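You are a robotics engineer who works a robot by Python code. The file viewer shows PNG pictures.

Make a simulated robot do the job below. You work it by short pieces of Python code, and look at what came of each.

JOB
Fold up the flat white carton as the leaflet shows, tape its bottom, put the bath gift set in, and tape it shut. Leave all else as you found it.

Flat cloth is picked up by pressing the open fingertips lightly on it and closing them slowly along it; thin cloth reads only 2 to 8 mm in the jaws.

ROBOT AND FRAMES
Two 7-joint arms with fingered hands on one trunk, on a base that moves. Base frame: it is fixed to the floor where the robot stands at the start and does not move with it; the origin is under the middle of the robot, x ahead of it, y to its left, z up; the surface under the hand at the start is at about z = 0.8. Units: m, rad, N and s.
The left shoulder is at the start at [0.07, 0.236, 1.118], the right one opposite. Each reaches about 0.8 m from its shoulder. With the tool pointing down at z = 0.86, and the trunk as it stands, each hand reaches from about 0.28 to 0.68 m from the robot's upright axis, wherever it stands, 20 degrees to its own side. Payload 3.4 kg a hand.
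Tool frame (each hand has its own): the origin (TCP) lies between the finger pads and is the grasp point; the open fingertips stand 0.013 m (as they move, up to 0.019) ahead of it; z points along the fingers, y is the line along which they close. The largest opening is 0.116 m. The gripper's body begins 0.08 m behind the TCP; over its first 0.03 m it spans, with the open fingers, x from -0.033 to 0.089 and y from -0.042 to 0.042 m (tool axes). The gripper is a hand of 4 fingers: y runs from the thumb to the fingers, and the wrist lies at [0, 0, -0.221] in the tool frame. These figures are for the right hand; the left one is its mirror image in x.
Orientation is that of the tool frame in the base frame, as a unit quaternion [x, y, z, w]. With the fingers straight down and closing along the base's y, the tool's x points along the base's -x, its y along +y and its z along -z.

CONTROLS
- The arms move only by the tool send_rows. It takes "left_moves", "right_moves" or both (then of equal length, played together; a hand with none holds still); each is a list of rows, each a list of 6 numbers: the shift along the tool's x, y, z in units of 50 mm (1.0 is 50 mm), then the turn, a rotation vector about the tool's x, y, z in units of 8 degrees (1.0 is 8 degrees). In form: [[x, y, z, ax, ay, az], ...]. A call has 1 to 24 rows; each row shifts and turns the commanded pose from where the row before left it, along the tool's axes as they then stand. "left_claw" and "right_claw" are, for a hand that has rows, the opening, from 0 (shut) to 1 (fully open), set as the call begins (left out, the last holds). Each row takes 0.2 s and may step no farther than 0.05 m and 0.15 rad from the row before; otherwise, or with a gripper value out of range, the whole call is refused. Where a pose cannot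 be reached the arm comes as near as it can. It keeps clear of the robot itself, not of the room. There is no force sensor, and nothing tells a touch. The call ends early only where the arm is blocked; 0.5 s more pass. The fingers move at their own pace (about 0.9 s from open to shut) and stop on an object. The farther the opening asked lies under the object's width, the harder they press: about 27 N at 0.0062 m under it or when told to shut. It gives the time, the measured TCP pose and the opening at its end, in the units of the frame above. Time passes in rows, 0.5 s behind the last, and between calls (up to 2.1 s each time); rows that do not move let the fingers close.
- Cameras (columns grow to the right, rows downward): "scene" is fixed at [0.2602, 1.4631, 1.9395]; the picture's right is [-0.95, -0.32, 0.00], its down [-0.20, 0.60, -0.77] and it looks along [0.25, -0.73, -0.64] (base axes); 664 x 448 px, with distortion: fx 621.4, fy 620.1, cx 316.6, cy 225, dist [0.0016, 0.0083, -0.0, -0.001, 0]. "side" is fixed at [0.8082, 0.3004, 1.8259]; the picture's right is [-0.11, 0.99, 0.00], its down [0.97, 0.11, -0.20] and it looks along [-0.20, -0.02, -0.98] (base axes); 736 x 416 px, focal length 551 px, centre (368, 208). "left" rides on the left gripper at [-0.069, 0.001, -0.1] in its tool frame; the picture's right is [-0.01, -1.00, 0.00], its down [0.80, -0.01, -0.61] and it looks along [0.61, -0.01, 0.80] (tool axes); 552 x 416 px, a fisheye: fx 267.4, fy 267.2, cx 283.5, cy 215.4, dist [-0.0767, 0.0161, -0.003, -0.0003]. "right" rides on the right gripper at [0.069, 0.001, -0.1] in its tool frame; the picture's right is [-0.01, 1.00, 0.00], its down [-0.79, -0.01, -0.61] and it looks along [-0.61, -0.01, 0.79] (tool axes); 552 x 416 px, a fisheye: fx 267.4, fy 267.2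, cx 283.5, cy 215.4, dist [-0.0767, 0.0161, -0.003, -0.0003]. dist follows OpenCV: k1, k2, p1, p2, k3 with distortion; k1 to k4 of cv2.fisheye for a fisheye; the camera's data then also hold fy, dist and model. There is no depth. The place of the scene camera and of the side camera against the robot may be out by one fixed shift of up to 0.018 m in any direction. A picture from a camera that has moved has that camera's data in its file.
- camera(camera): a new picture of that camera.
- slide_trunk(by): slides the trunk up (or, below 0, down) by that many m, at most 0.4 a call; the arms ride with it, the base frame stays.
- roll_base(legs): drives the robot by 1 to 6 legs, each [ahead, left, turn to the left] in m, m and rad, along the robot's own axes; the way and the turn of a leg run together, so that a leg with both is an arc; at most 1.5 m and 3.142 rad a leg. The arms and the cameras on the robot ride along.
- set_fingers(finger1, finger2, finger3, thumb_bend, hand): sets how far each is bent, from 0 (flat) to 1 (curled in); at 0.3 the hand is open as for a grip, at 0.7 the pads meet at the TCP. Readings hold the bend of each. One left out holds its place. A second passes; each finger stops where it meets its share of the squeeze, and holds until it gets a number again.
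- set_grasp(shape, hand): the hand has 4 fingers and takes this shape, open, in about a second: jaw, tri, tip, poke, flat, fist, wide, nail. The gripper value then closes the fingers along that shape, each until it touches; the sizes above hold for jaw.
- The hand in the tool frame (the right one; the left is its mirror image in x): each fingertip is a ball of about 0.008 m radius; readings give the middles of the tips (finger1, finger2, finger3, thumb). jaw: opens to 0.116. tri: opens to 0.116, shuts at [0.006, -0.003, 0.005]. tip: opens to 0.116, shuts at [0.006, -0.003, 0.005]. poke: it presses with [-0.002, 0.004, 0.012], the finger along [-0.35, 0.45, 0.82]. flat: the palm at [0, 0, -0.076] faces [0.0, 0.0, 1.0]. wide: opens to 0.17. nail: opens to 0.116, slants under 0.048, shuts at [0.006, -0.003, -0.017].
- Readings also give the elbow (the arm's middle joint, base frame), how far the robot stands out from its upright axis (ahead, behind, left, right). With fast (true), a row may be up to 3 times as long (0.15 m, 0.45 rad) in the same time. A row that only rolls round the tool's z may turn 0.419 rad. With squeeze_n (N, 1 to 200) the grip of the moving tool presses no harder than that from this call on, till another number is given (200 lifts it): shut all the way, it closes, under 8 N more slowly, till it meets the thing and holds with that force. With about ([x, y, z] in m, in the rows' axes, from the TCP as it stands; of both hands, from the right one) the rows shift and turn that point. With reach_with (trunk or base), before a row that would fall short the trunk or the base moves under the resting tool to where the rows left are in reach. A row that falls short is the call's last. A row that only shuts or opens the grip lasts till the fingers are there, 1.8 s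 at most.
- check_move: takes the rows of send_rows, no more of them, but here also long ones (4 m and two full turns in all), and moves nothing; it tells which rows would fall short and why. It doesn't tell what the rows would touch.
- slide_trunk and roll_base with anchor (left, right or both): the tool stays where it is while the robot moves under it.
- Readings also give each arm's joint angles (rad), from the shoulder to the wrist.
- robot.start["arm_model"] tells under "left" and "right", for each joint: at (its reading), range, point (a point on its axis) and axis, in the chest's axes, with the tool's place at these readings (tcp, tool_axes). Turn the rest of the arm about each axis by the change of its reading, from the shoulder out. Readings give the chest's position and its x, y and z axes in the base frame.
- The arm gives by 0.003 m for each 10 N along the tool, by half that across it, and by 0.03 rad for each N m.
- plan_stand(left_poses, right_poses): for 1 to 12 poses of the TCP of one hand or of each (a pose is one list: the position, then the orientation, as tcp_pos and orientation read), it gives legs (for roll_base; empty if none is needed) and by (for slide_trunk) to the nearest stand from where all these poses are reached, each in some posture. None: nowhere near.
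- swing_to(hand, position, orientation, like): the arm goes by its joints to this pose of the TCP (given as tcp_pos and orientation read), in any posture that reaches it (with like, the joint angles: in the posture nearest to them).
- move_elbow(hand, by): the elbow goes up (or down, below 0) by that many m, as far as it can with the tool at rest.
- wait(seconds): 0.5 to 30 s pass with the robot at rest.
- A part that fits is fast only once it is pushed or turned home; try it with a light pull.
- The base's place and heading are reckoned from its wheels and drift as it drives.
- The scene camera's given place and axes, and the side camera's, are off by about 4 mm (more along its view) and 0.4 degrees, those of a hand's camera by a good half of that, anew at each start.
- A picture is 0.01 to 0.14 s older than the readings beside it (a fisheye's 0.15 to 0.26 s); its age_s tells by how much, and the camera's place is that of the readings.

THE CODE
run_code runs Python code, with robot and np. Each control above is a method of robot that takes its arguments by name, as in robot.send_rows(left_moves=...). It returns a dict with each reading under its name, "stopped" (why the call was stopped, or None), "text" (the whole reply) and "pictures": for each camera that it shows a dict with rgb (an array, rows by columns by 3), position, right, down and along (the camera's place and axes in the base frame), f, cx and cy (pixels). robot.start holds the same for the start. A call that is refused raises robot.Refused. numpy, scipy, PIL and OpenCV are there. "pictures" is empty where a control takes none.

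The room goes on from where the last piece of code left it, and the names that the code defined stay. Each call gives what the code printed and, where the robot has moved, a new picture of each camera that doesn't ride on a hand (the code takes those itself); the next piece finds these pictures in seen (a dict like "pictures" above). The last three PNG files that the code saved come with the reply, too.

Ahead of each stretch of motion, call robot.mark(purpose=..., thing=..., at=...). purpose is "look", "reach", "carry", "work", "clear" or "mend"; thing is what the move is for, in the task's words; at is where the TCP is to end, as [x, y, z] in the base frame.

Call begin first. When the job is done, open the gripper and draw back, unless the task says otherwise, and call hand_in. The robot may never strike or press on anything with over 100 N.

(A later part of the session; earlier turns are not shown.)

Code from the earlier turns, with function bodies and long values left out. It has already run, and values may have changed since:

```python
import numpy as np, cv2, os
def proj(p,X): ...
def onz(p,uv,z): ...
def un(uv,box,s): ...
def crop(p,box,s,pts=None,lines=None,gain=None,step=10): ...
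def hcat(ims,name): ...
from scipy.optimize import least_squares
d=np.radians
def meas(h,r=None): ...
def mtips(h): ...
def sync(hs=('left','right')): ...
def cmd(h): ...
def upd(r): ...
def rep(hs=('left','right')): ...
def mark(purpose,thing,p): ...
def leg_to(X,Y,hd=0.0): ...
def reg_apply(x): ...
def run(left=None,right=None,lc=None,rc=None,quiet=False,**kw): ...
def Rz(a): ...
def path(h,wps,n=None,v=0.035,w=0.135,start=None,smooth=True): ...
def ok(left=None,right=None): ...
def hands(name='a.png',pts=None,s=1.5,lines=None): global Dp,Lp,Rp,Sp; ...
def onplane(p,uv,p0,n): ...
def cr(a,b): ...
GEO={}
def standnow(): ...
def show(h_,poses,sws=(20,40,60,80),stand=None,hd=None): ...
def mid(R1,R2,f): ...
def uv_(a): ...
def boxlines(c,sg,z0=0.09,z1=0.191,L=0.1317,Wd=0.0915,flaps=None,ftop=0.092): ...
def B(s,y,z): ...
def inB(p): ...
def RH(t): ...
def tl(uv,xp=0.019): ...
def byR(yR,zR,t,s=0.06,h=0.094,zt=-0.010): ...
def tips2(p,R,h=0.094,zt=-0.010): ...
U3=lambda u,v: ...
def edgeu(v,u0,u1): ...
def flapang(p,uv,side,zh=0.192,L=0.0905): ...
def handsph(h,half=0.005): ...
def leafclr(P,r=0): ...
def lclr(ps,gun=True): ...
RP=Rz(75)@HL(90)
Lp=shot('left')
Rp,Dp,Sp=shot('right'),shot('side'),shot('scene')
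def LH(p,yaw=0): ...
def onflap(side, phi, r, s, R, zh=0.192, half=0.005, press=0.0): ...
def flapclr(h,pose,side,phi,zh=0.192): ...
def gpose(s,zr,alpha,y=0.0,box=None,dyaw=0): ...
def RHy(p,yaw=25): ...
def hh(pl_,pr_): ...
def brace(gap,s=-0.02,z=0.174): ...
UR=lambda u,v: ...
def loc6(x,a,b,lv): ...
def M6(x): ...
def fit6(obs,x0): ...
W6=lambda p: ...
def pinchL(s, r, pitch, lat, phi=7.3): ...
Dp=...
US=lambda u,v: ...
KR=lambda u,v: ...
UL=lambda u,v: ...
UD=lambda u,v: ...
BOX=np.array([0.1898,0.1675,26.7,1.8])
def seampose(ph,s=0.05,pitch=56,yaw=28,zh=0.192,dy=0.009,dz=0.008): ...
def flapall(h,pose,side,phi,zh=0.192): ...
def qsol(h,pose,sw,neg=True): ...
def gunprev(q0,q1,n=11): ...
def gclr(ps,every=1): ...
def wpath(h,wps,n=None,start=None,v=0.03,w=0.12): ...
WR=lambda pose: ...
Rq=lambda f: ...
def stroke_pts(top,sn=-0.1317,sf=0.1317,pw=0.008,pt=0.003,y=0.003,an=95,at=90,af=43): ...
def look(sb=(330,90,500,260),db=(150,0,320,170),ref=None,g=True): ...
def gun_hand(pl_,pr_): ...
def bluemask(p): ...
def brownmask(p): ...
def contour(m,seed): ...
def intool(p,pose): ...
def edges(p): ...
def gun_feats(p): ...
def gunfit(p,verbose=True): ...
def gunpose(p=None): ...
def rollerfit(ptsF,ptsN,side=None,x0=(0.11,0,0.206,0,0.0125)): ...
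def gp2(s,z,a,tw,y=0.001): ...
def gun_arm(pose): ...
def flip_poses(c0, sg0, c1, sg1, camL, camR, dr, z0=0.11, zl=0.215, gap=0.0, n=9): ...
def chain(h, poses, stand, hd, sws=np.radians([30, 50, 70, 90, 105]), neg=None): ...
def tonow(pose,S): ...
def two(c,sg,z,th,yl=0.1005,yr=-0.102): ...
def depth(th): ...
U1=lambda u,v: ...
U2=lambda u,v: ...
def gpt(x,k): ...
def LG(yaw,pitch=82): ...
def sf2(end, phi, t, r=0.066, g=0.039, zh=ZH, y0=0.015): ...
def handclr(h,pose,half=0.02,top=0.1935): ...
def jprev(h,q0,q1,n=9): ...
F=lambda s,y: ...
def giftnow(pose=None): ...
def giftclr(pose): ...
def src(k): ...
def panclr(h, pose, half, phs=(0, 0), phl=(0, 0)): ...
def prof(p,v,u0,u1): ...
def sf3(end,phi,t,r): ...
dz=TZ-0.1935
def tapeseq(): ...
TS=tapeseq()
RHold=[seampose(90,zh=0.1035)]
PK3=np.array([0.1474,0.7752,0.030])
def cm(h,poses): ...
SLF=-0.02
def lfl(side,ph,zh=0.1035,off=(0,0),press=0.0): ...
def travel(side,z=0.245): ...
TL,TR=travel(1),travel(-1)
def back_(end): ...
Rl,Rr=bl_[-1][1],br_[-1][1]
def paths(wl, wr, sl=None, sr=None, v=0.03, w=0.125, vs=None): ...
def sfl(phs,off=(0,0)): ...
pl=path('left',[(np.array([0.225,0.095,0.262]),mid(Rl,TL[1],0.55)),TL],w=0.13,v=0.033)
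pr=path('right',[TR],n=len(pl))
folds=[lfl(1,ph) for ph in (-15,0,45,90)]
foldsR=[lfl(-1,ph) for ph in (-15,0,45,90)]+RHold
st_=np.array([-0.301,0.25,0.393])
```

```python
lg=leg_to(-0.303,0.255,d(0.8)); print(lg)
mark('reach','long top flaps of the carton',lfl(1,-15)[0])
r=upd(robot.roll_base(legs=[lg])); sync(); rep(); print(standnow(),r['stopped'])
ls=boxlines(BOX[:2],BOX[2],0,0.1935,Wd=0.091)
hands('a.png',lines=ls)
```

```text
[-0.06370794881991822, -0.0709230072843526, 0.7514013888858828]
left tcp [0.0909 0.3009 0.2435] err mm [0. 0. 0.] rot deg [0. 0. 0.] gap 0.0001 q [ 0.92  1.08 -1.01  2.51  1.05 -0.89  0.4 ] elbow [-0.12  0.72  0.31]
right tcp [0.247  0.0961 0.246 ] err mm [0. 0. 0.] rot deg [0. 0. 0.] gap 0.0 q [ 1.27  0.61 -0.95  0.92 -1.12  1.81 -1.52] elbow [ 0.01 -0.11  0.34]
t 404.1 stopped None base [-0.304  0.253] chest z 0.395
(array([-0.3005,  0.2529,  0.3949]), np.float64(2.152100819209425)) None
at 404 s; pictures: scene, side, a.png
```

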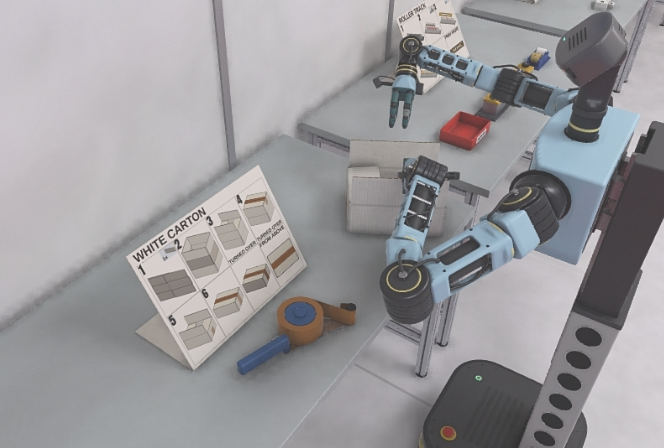

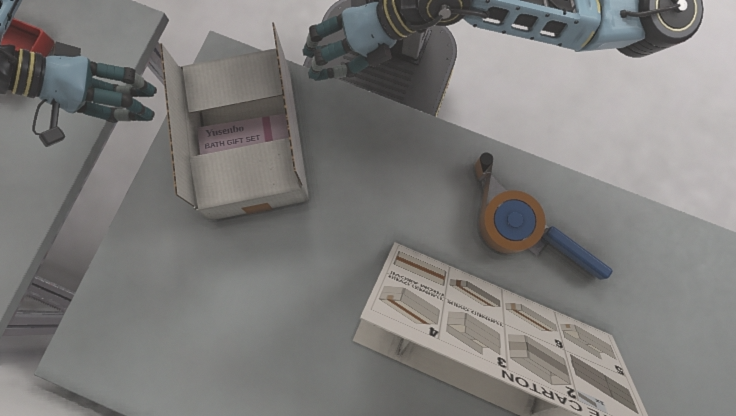

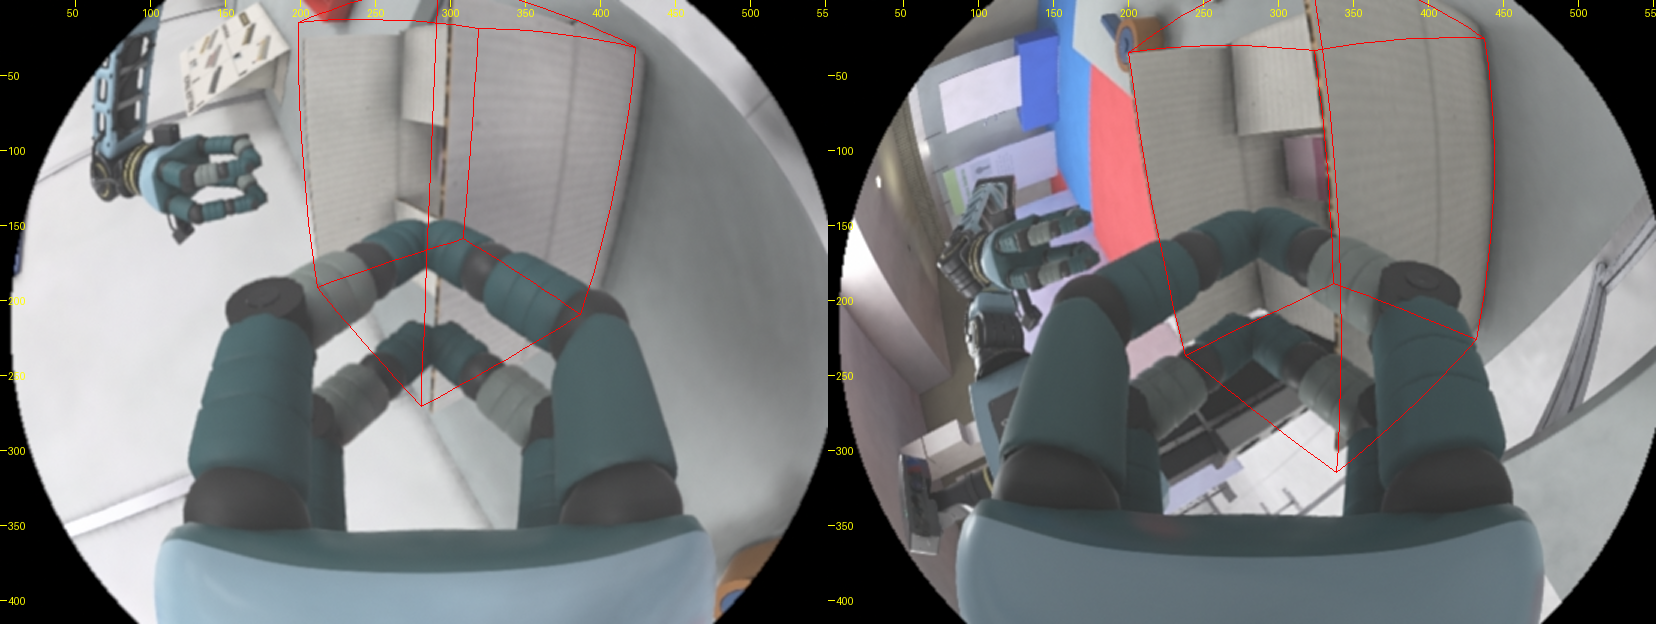

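```python
Dp2=dict(Dp); Dp2['position']=np.array(Dp['position'])+[0.005,0.003,0]
bd=(100,10,350,230); crop(Dp2,bd,5,gain=True,pts=np.r_[mtips('left'),mtips('right')],step=20).save('a.png')
bL=(190,0,440,290); bR=(190,0,450,320)
hcat([crop(Lp,bL,3.3,gain=True,step=20),crop(Rp,bR,3.3,gain=True,step=20)],'b.png')
```

```text
at 404 s; pictures: a.png, b.png
```

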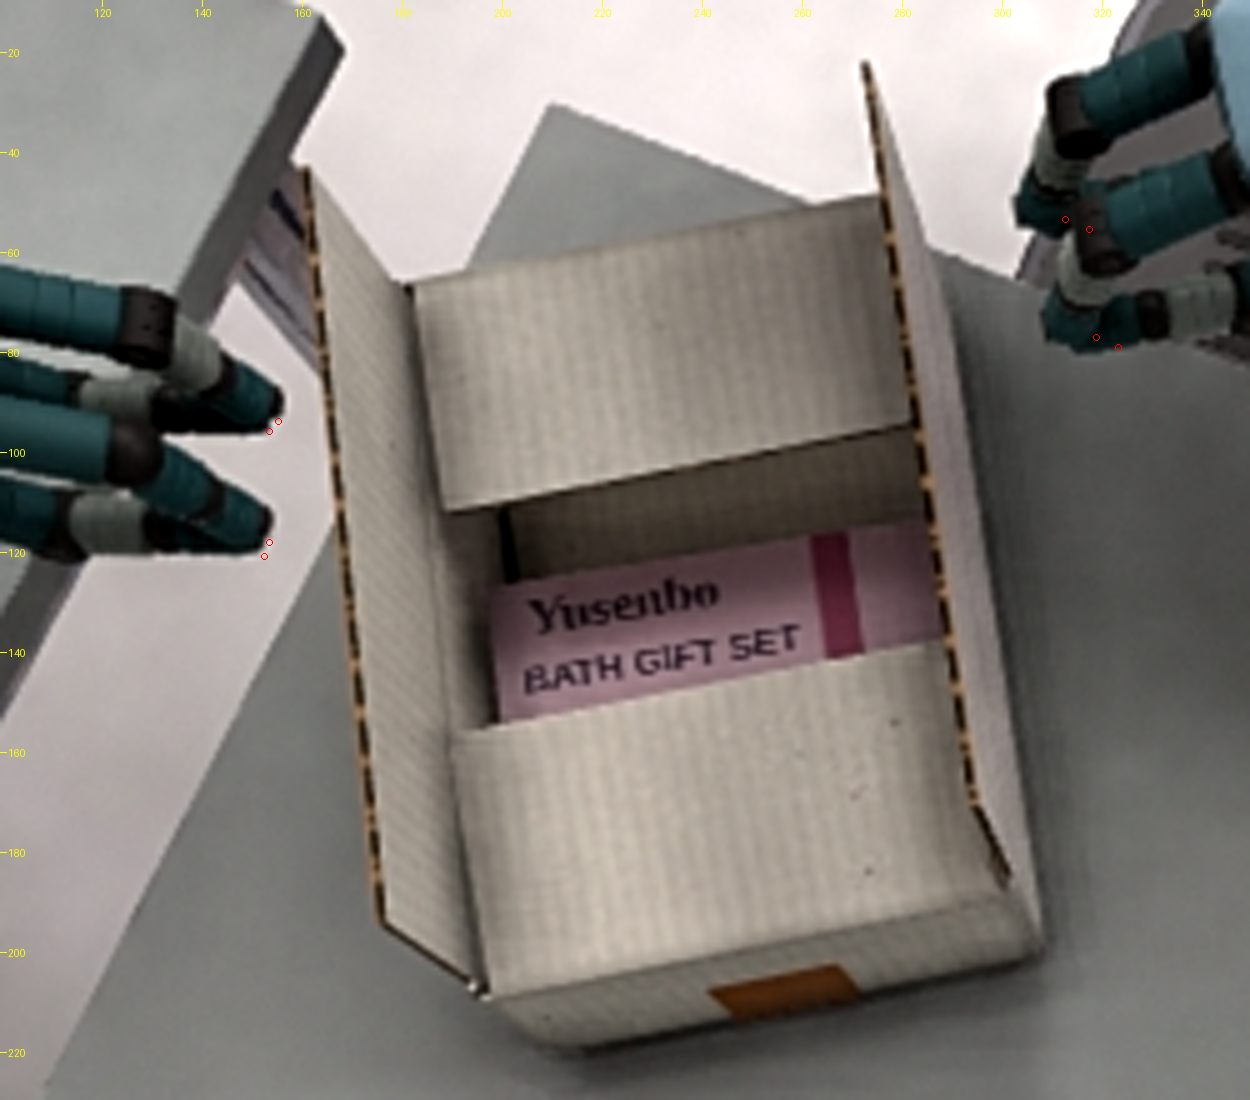

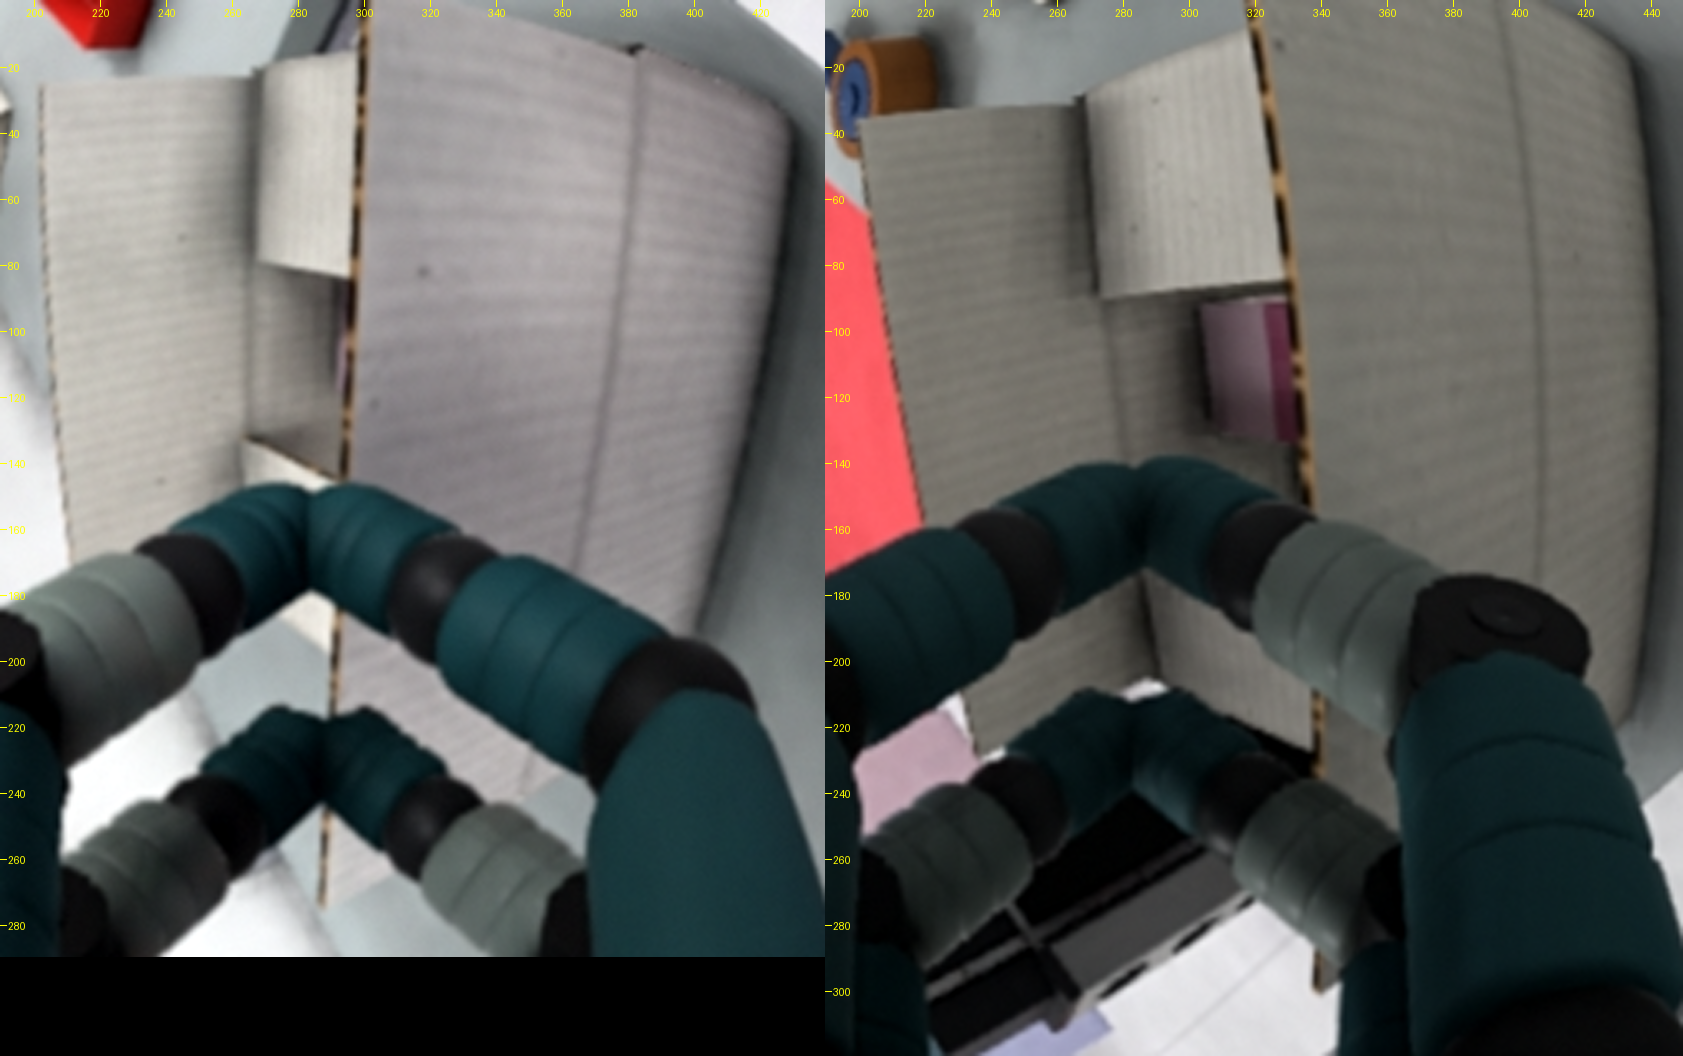

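```python
T_={k:onz(Dp2,un(u,bd,5),0.1935) for k,u in dict(rn=(307,168),rf=(380,922),ln=(866,62),lf=(976,803)).items()}
for k,v in T_.items(): print(k,v.round(4),inB(v).round(4))
uL=lambda u:un(u,bL,3.3); uR=lambda u:un((u[0]-825,u[1]),bR,3.3)
pts_=[(Lp,uL((41,88)),'rn'),(Lp,uL((322,905)),'lf'),(Rp,uR((860,121)),'lf'),(Rp,uR((1318,990)),'rn')]
lns_=[(Lp,uL(u),'l') for u in ((363,30),(358,230),(347,430),(336,650))]+[(Lp,uL(u),'r') for u in ((44,280),(58,440),(70,555))]+[(Rp,uR(u),'r') for u in ((1257,30),(1285,230),(1308,470),(1319,720))]+[(Rp,uR(u),'l') for u in ((880,280),(922,520))]
def f_(x):
    M=Rz(np.degrees(x[2])); X={k:M@v+[x[0],x[1],x[3]] for k,v in T_.items()}; o=[]
    for p_,uv,k in pts_: o+=list(proj(p_,X[k])[0]-uv)
    for p_,uv,k in lns_:
        q=proj(p_,np.linspace(X[k+'n'],X[k+'f'],400)); i=np.linalg.norm(q-uv,axis=1).argmin(); i=min(i,398); t=q[i+1]-q[i]; t/=np.linalg.norm(t); o.append(0.6*(t[0]*(q[i]-uv)[1]-t[1]*(q[i]-uv)[0]))
    return np.array(o)
s_=least_squares(f_,np.zeros(4)); print(s_.x,np.degrees(s_.x[2]),s_.fun.round(1)); xr=s_.x
bd_=lambda u:un(u,bd,5)
for u,t in (((1040,205),0),((1070,318),1),((255,402),2),((247,525),3)): print(onz(Dp2,bd_(u),0.243).round(4))
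print(mtips('left').round(4),mtips('right').round(4))
Mi=Rz(-np.degrees(xr[2])); print(((np.r_[mtips('left'),mtips('right')]-[xr[0],xr[1],0])@Mi.T).round(4))
```

```text
rn [0.1326 0.034  0.1935] [-0.1241 -0.0917  0.1935]
rf [0.3486 0.1668 0.1935] [ 0.1294 -0.0927  0.1935]
ln [0.0296 0.1859 0.1935] [-0.1316  0.0916  0.1935]
lf [0.2451 0.3201 0.1935] [0.1222 0.0922 0.1935]
[ 0.0061  0.0079  0.0103 -0.0025] 0.5921923772780497 [-0.4 -0.   0.   0.2 -0.2  1.1 -0.8 -0.9  0.1  0.5  0.1  0.  -0.2  0.1  0.   0.6  0.5  0.2 -0.1  0.2  0.5]
[0.0759 0.2737 0.243 ]
[0.1062 0.2968 0.243 ]
[0.2234 0.0823 0.243 ]
[0.2591 0.0976 0.243 ]
[[0.0788 0.2836 0.246 ]
 [0.1097 0.3073 0.2451]
 [0.1065 0.3123 0.2361]
 [0.0758 0.2897 0.2386]] [[0.265  0.1042 0.2377]
 [0.2297 0.0894 0.2411]
 [0.2276 0.0943 0.2479]
 [0.2621 0.108  0.2461]]
[[0.0755 0.2749 0.246 ]
 [0.1067 0.2982 0.2451]
 [0.1035 0.3033 0.2361]
 [0.0725 0.281  0.2386]
 [0.2599 0.0936 0.2377]
 [0.2244 0.0791 0.2411]
 [0.2223 0.0841 0.2479]
 [0.2569 0.0974 0.2461]]
at 404 s; pictures: none, as the robot has not moved
```

```python
reg_apply(xr); sync(); print(standnow())
BOX[:]=[*B(-0.001,0,0)[:2],31.75,-2.0]
hands('a.png',lines=boxlines(BOX[:2],BOX[2],0.1015,0.1915,Wd=0.092))
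nB=uv_(BOX[2]+90); uB=uv_(BOX[2])
for u in ((640,100),(622,300),(598,450),(578,555)): print('L hinge',inB(onplane(Lp,uL(u),B(0,0.0935,0),nB)).round(4))
for u in ((1512,60),(1532,230),(1540,400),(1539,560)): print('R hinge',inB(onplane(Rp,uR(u),B(0,-0.0935,0),nB)).round(4))
for u in ((363,30),(358,230),(347,430),(336,650),(322,900)): print('L top',inB(onplane(Lp,uL(u),B(0,0.092,0),nB)).round(4))
for u in ((1257,30),(1285,230),(1308,470),(1319,720),(1318,985)): print('R top',inB(onplane(Rp,uR(u),B(0,-0.092,0),nB)).round(4))
def flapall2(h,pose,side,phi,zh,sel=None):
    S=handsph(h,0.0085); b=inB(pose[0]+S[:,:3]@pose[1].T); q=np.c_[0.0915-side*b[:,1],b[:,2]-zh]
    e_=np.array([np.sin(d(phi)),np.cos(d(phi))]); t=np.clip(q@e_,0,0.0905); c=np.linalg.norm(q-t[:,None]*e_,axis=1)-0.0015-S[:,3]
    return round(float(c[S[:,3]<0.0085].min()),4),round(float(c[S[:,3]>0.0125].min()),4)
for ph in (0,20,40,60,75,90):
    l_,r_=lfl(1,ph,0.102),lfl(-1,ph,0.102); print(ph,flapall2('left',l_,1,ph,0.102),flapall2('right',r_,-1,ph,0.102),hh(l_,r_))
```

```text
(array([-0.3041,  0.2481,  0.3949]), np.float64(1.5599084419313751))
L hinge [-0.1194  0.0935  0.0989]
L hinge [-0.0589  0.0935  0.098 ]
L hinge [-0.0124  0.0935  0.0986]
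L hinge [0.0229 0.0935 0.0989]
R hinge [ 0.1079 -0.0935  0.0972]
R hinge [ 0.0589 -0.0935  0.0988]
R hinge [ 0.0129 -0.0935  0.0992]
R hinge [-0.0324 -0.0935  0.0978]
L top [-0.1214  0.092   0.1913]
L top [-0.077   0.092   0.1906]
L top [-0.0325  0.092   0.1911]
L top [0.0246 0.092  0.191 ]
L top [0.1205 0.092  0.1909]
R top [ 0.0957 -0.092   0.1913]
R top [ 0.0557 -0.092   0.1914]
R top [ 0.0108 -0.092   0.191 ]
R top [-0.0417 -0.092   0.1908]
R top [-0.1228 -0.092   0.1902]
0 (-0.0015, 0.025) (-0.0015, 0.0242) 0.1879
20 (-0.0014, 0.0288) (-0.0014, 0.0292) 0.135
40 (-0.0011, 0.0332) (-0.0011, 0.0334) 0.0824
60 (-0.0008, 0.0226) (-0.0008, 0.0225) 0.0462
75 (-0.0004, 0.0135) (-0.0004, 0.0134) 0.0275
90 (-0.0, 0.0035) (-0.0, 0.0035) 0.0159
at 404 s; pictures: a.png
```

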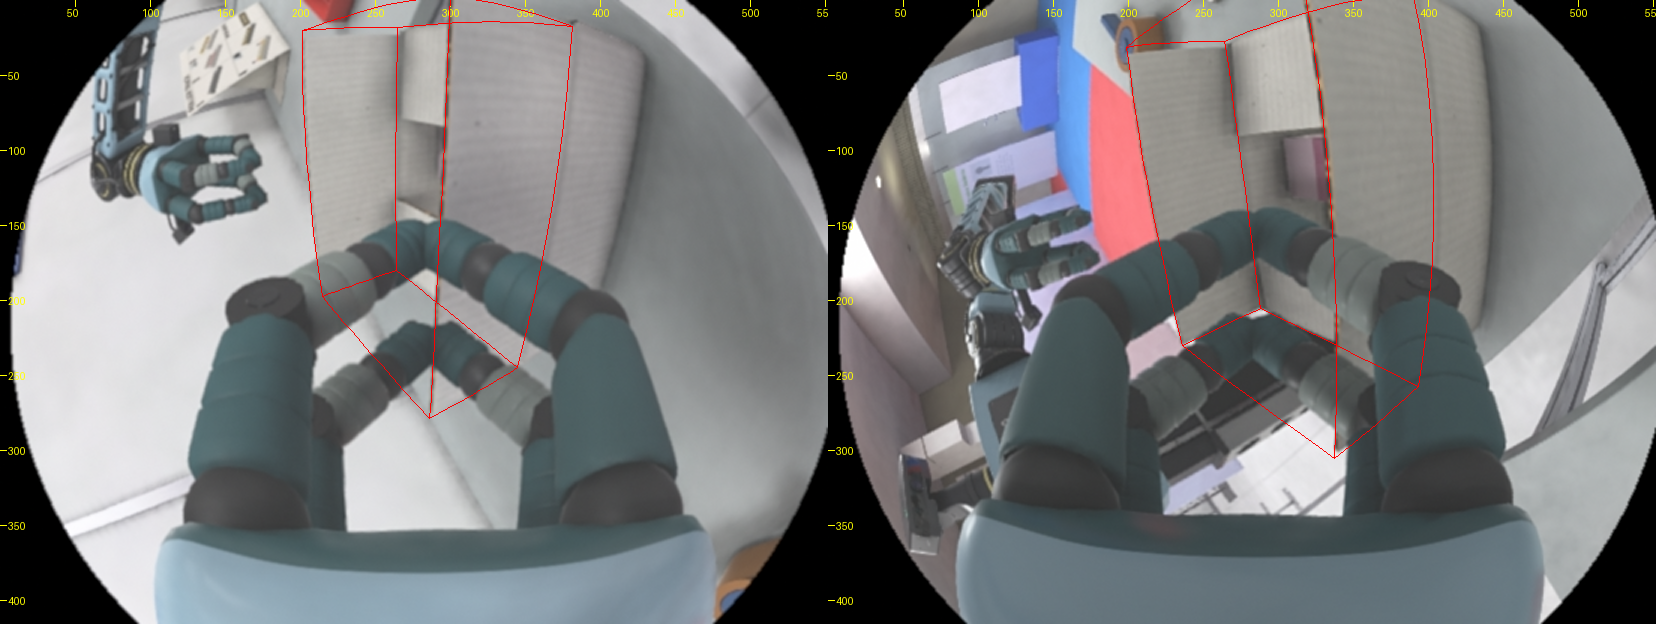

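```python
ZL=0.1005
angs=(-13,0,14,28,42,55)
wl=[lfl(1,a,ZL) for a in angs]; wr=[lfl(-1,a,ZL) for a in angs]
pl,pr=paths(wl,wr,vs=[0.025,0.012]+[0.010]*4,w=0.1)
print(len(pl),[flapall2('left',p_,1,0,ZL)[0] for p_ in pl[:7]],[flapall2('right',p_,-1,0,ZL)[0] for p_ in pr[:7]])
if ok(pl,pr):
    mark('work','fold in the long top flaps',lfl(1,90,ZL)[0]); run(pl,pr)
    for h_ in ('left','right'): print(h_,np.round((meas(h_)[0]-cmd(h_)[0])@Rz(BOX[2])*1000,1))
    ls=boxlines(BOX[:2],BOX[2],0,ZL,Wd=0.093,flaps=(55,55),ftop=0.0905)
    hands('a.png',lines=ls); Dp2=dict(Dp); Dp2['position']=np.array(Dp['position'])+[0.005,0.003,0]
    crop(Dp2,bd,4,gain=True,lines=ls,step=20).save('b.png')
```

```text
15 [0.06, 0.0447, 0.0296, 0.0215, 0.0126, 0.0016, -0.0083] [0.0316, 0.0195, 0.0121, 0.0148, 0.0141, 0.002, -0.0083]
left tcp [0.1455 0.2072 0.1512] err mm [-1.8  1.2  2.3] rot deg [ 0.1 -0.   0.2] gap 0.0001 q [ 0.95  0.58 -1.22  2.04  0.87 -1.03  0.32] elbow [-0.05  0.62  0.26]
right tcp [0.2099 0.1314 0.1534] err mm [-0.3 -2.3  2.6] rot deg [-0.   0.1  0. ] gap 0.0 q [ 1.08  0.68 -1.02  1.27 -1.25  1.54 -1.4 ] elbow [-0.02 -0.14  0.3 ]
t 407.5 stopped None base [-0.308  0.248] chest z 0.394
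left [-0.9  2.   2.3]
right [-1.5 -1.8  2.6]
at 407 s; pictures: scene, side, a.png, b.png
```

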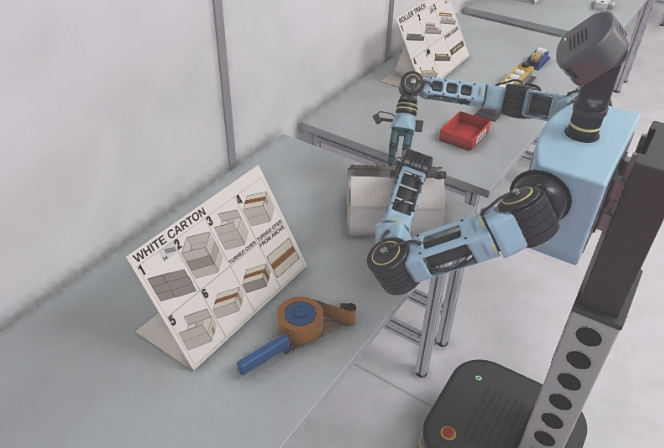

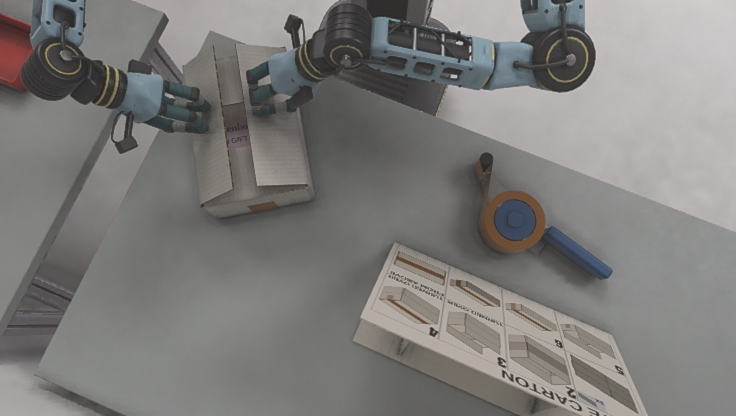

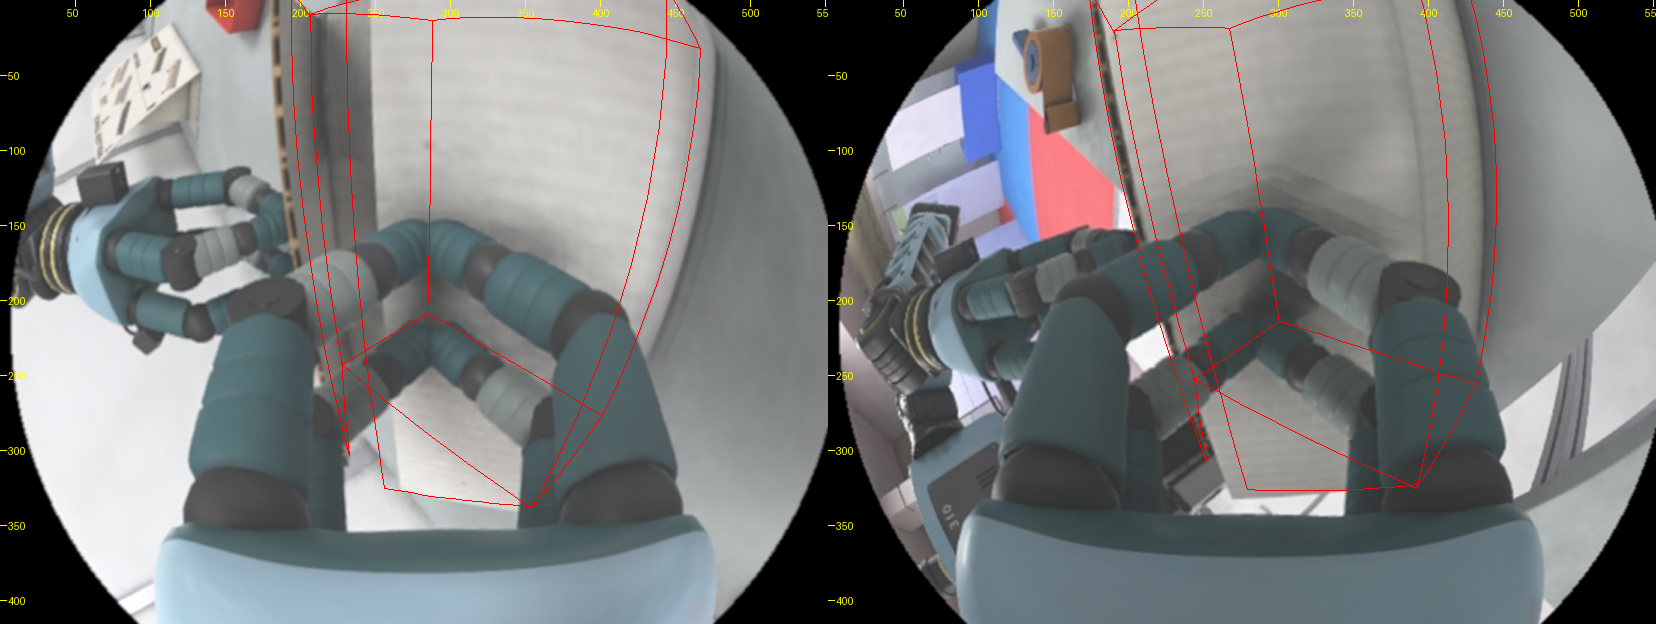

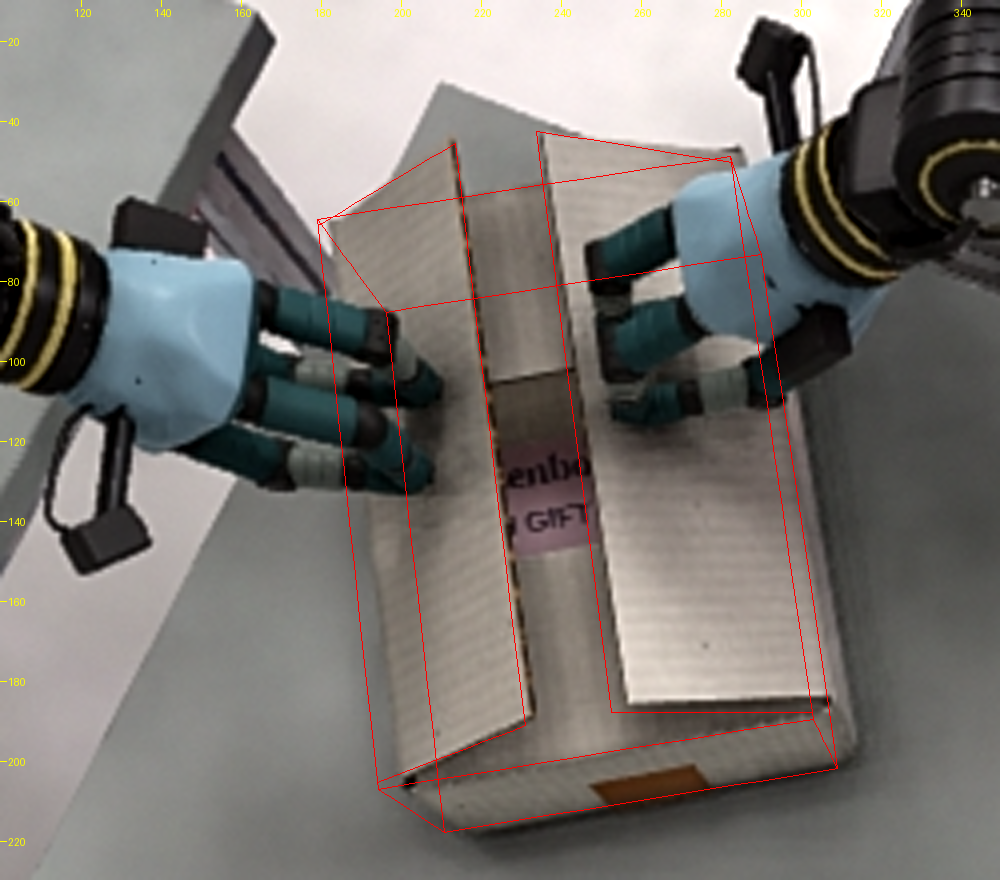

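```python
def cornr(x,side,end,r,ph):
    s_=end*0.127-side*0.0035
    return np.array([x[0],x[1],0])+Rz(x[2])@[s_,side*(0.0915-r*np.sin(d(ph))),ZL+r*np.cos(d(ph))]
ob=[((453,141),-1,-1,0.0905),((531,711),-1,1,0.0905),((540,134),1,-1,0.0905),((629,702),1,1,0.0905),((738,149),1,-1,0.001),((830,699),1,1,0.001),((410,779),-1,1,0.001)]
def f_(x): return np.concatenate([proj(Dp2,cornr(x,sd,e,r,x[3] if sd>0 else x[4]))[0]-un(u,bd,4) for u,sd,e,r in ob])
s_=least_squares(f_,[*BOX[:3],55,55]); print(s_.x,s_.fun.round(1),inB([*s_.x[:2],0]))
xb=s_.x
ls=boxlines(xb[:2],xb[2],0,ZL,Wd=0.093,flaps=xb[3:],ftop=0.0905)
hands('a.png',lines=ls)
BX1=BOX.copy(); BOX[:3]=xb[:3]
for h_ in ('left','right'): print(inB(mtips(h_)).round(4))
BOX[:]=BX1
```

```text
[ 0.1823  0.1837 32.6312 63.1765 48.0967] [-0.3  0.   0.1  2.2  0.8  0.3 -0.8 -0.6  0.6  0.2 -0.1 -2.4 -0.2  0.2] [-0.002   0.0093  0.    ]
[[-0.0369  0.0331  0.1509]
 [ 0.0007  0.0339  0.1519]
 [ 0.0004  0.0404  0.1454]
 [-0.0371  0.0395  0.1459]]
[[ 0.0141 -0.0639  0.1451]
 [-0.0241 -0.0551  0.1476]
 [-0.0227 -0.0498  0.1543]
 [ 0.0141 -0.0578  0.1527]]
at 407 s; pictures: a.png
```

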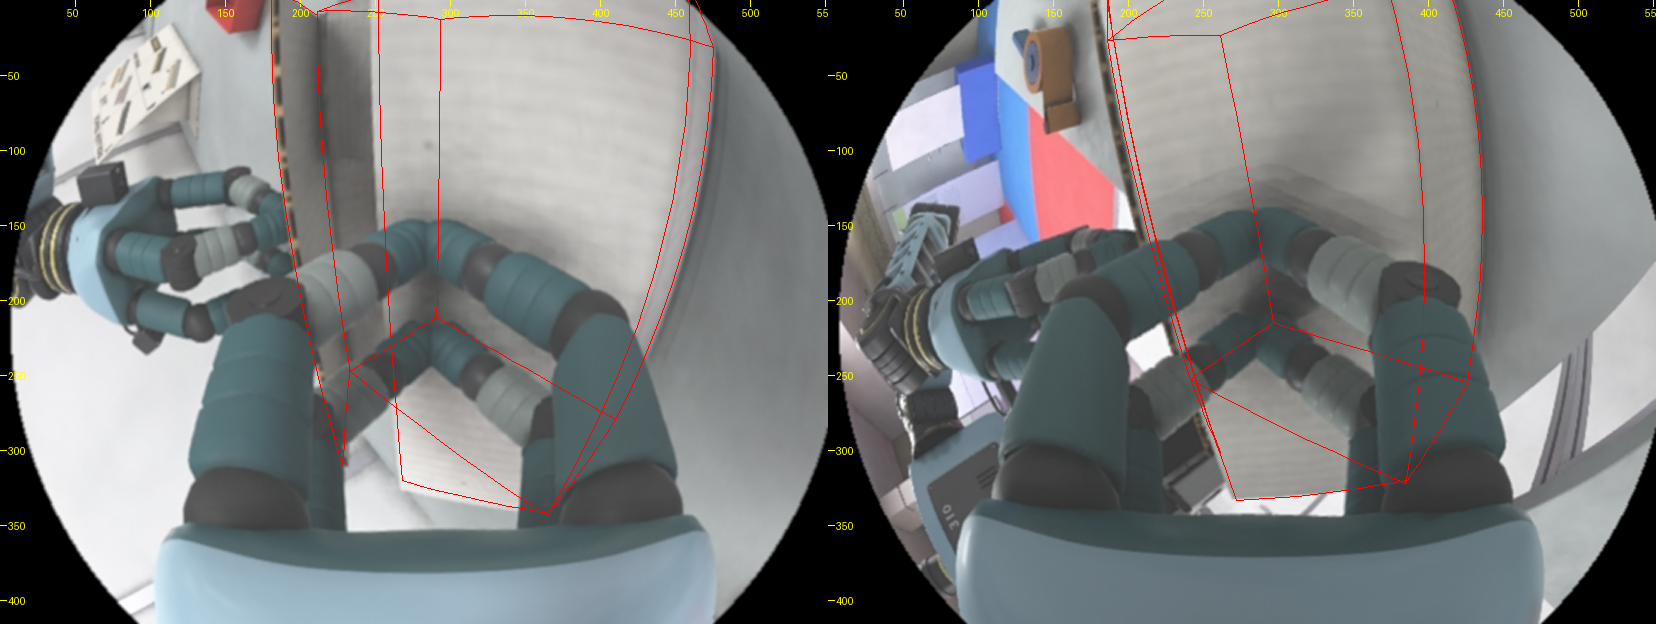

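```python
BOX[:3]=[0.1832,0.1828,32.5]; nB=uv_(BOX[2]+90); uB=uv_(BOX[2])
def lfl2(side,ph,press=0.0):
    f=np.clip(ph/90,0,1); r=0.070-0.010*f+(0.005 if side>0 else -0.002)
    if side>0: return onflap(1,ph,r,SLF+0.002,LH(36+16*f,-0.7),zh=ZL,half=0.0085,press=press)
    return onflap(-1,ph,r,SLF+0.018,RHy(38+14*f,12.7),zh=ZL,half=0.0085,press=press)
print(inB(cmd('left')[0]).round(4),inB(lfl2(1,61)[0]).round(4),inB(cmd('right')[0]).round(4),inB(lfl2(-1,51)[0]).round(4))
wl=[lfl2(1,70),lfl2(1,80),lfl2(1,88),lfl2(1,90,0.003)]; wr=[lfl2(-1,62),lfl2(-1,73),lfl2(-1,82),lfl2(-1,84)]
pl,pr=paths(wl,wr,v=0.008,w=0.1)
print(len(pl),min(hh(a,b) for a,b in zip(pl,pr)))
if ok(pl,pr):
    run(pl,pr)
    for h_ in ('left','right'): print(h_,np.round((meas(h_)[0]-cmd(h_)[0])@Rz(BOX[2])*1000,1),inB(mtips(h_)).round(4))
    ls=boxlines(BOX[:2],BOX[2],0,ZL+0.002,Wd=0.093,flaps=(90,84),ftop=0.0905)
    hands('a.png',lines=ls); Dp2=dict(Dp); Dp2['position']=np.array(Dp['position'])+[0.005,0.003,0]
    crop(Dp2,bd,4,gain=True,lines=ls,step=20).save('b.png')
```

```text
[-0.0177  0.0389  0.1489] [-0.018   0.0387  0.1467] [-0.0036 -0.0559  0.1508] [-0.0026 -0.0524  0.1527]
8 0.016
left tcp [0.1529 0.1954 0.1191] err mm [-0.4 -0.9  3.7] rot deg [ 0.1 -0.1  0.2] gap 0.0001 q [ 0.97  0.48 -1.27  1.91  0.88 -1.1   0.3 ] elbow [-0.03  0.59  0.26]
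right tcp [0.1996 0.1494 0.1284] err mm [-0.6 -2.   4.2] rot deg [ 0.2 -0.1  0.2] gap 0.0 q [ 1.05  0.68 -1.07  1.36 -1.34  1.46 -1.34] elbow [-0.02 -0.13  0.29]
t 409.4 stopped None base [-0.308  0.248] chest z 0.393
left [-0.8 -0.6  3.7] [[-0.0373  0.0203  0.1181]
 [ 0.0003  0.0212  0.1192]
 [-0.      0.0284  0.1134]
 [-0.0375  0.0272  0.1137]]
right [-1.6 -1.3  4.2] [[ 0.0139 -0.042   0.1219]
 [-0.0234 -0.0337  0.1225]
 [-0.0219 -0.0279  0.1289]
 [ 0.0146 -0.0362  0.1277]]
at 409 s; pictures: scene, side, a.png, b.png
```

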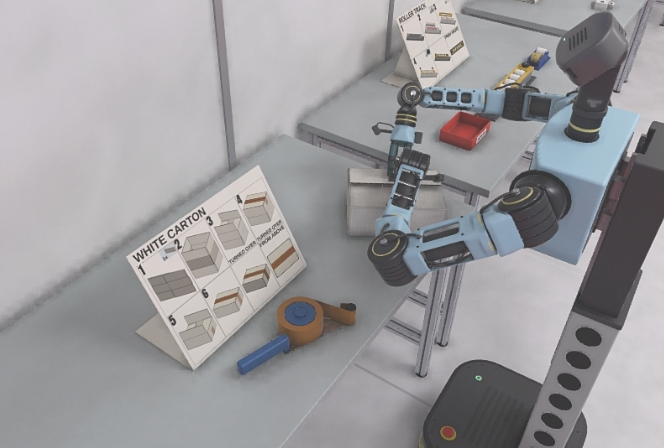

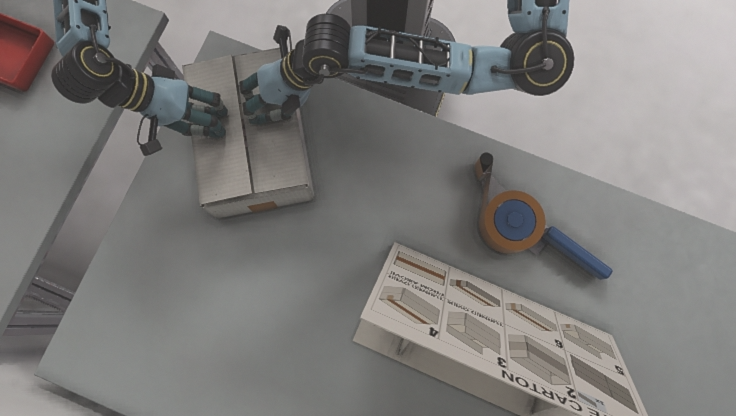

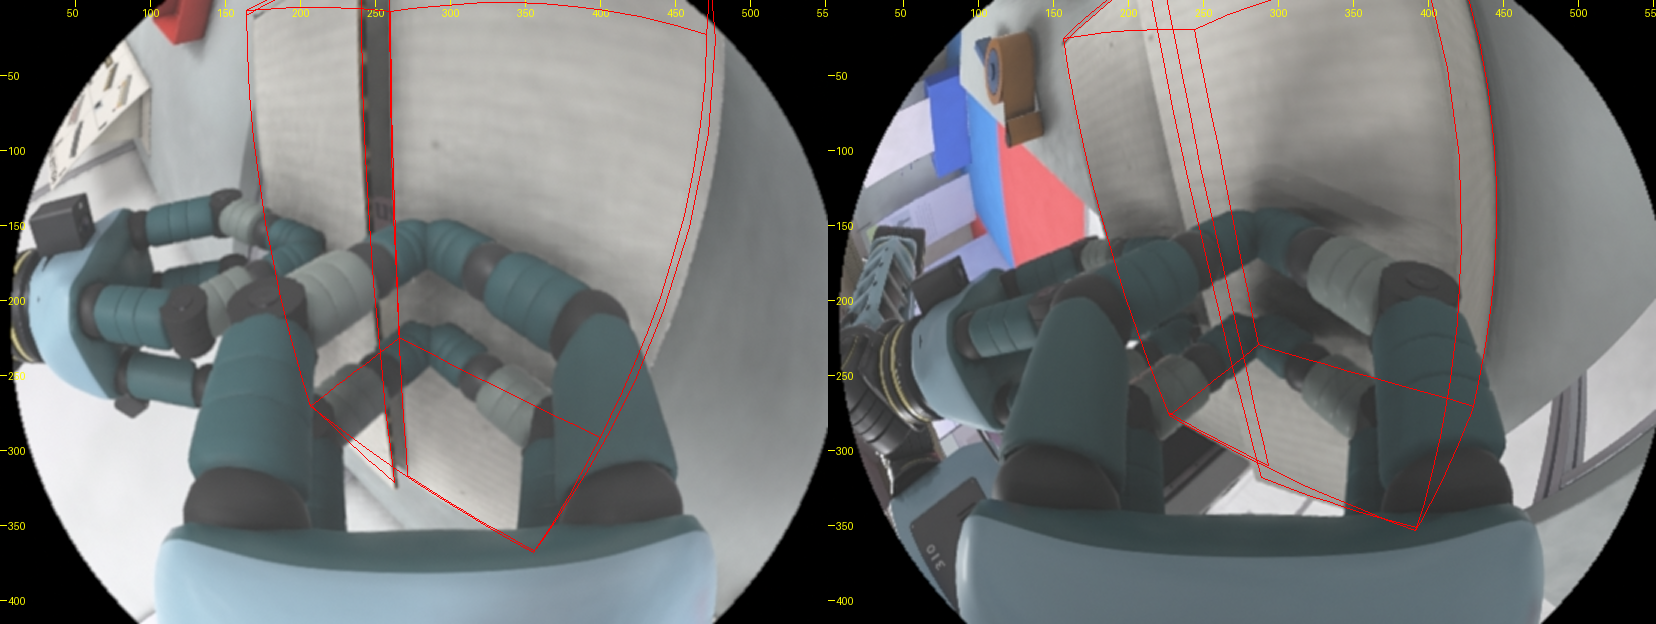

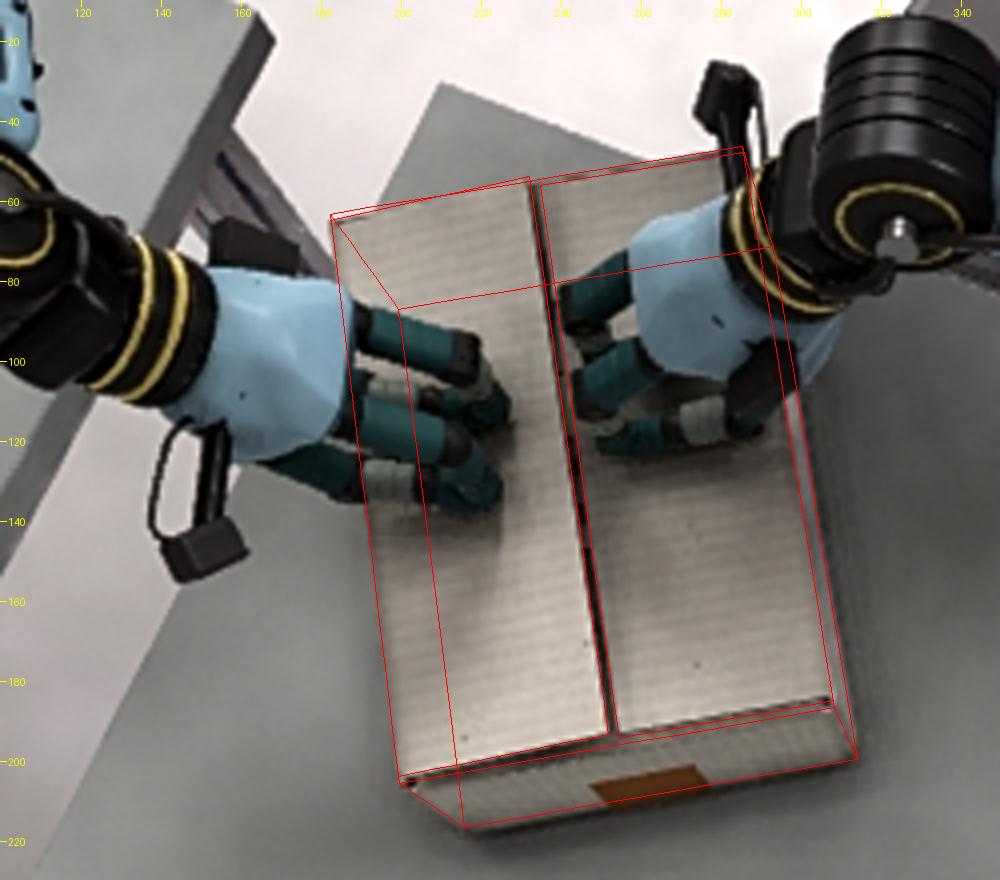

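```python
ZL=0.102
SP=seampose(90,zh=ZL)
wr=[onflap(-1,80,0.066,0.02,RHy(53,18),zh=ZL,half=0.0085,press=0.003),onflap(-1,79,0.078,0.05,RHy(55,24),zh=ZL,half=0.0085,press=0.002),seampose(83,zh=ZL),SP,(SP[0]-[0,0,0.004],SP[1])]
for w_ in wr: print(inB(w_[0]).round(4))
p,R=cmd('left'); pL=(p-[0,0,0.003],R)
pr=[cmd('right')]*2+path('right',wr,v=0.011,w=0.06); pl=[(p-[0,0,0.0015],R),pL]
print(len(pr),min(hh(meas('left'),b) for b in pr))
if ok(pl,pr):
    mark('work','hold the top flaps shut at the seam',SP[0]); run(pl,pr)
    for h_ in ('left','right'): print(h_,np.round((meas(h_)[0]-cmd(h_)[0])@Rz(BOX[2])*1000,1),inB(mtips(h_)).round(4))
    ls=boxlines(BOX[:2],BOX[2],0,0.1035,Wd=0.093,flaps=(90,90),ftop=0.0905)
    hands('a.png',lines=ls); Dp2=dict(Dp); Dp2['position']=np.array(Dp['position'])+[0.005,0.003,0]
    crop(Dp2,bd,4,gain=True,lines=ls,step=20,pts=mtips('right')).save('b.png')
```

```text
[ 0.0193 -0.0293  0.1279]
[ 0.0491 -0.0179  0.1325]
[0.069  0.0035 0.1306]
[0.069  0.0043 0.1196]
[0.069  0.0043 0.1156]
14 0.002
left tcp [0.1515 0.1959 0.1169] err mm [-1.8 -0.4  4.5] rot deg [ 0.1 -0.2  0.1] gap 0.0001 q [ 0.97  0.48 -1.27  1.91  0.88 -1.1   0.3 ] elbow [-0.03  0.59  0.25]
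right tcp [0.2378 0.2224 0.1186] err mm [-1.3 -1.1  3. ] rot deg [ 0.2 -0.1  0.1] gap 0.0 q [ 1.12  0.5  -1.15  1.31 -1.52  1.28 -0.97] elbow [ 0.   -0.09  0.29]
t 412.5 stopped None base [-0.308  0.248] chest z 0.394
left [-1.7  0.6  4.5] [[-0.0383  0.0215  0.1159]
 [-0.0006  0.0216  0.1156]
 [-0.0013  0.0302  0.112 ]
 [-0.0384  0.0284  0.1115]]
right [-1.7 -0.3  3. ] [[ 0.0832 -0.006   0.1122]
 [ 0.0495  0.0119  0.1129]
 [ 0.0526  0.0175  0.1187]
 [ 0.0856 -0.0002  0.1175]]
at 412 s; pictures: scene, side, a.png, b.png
```

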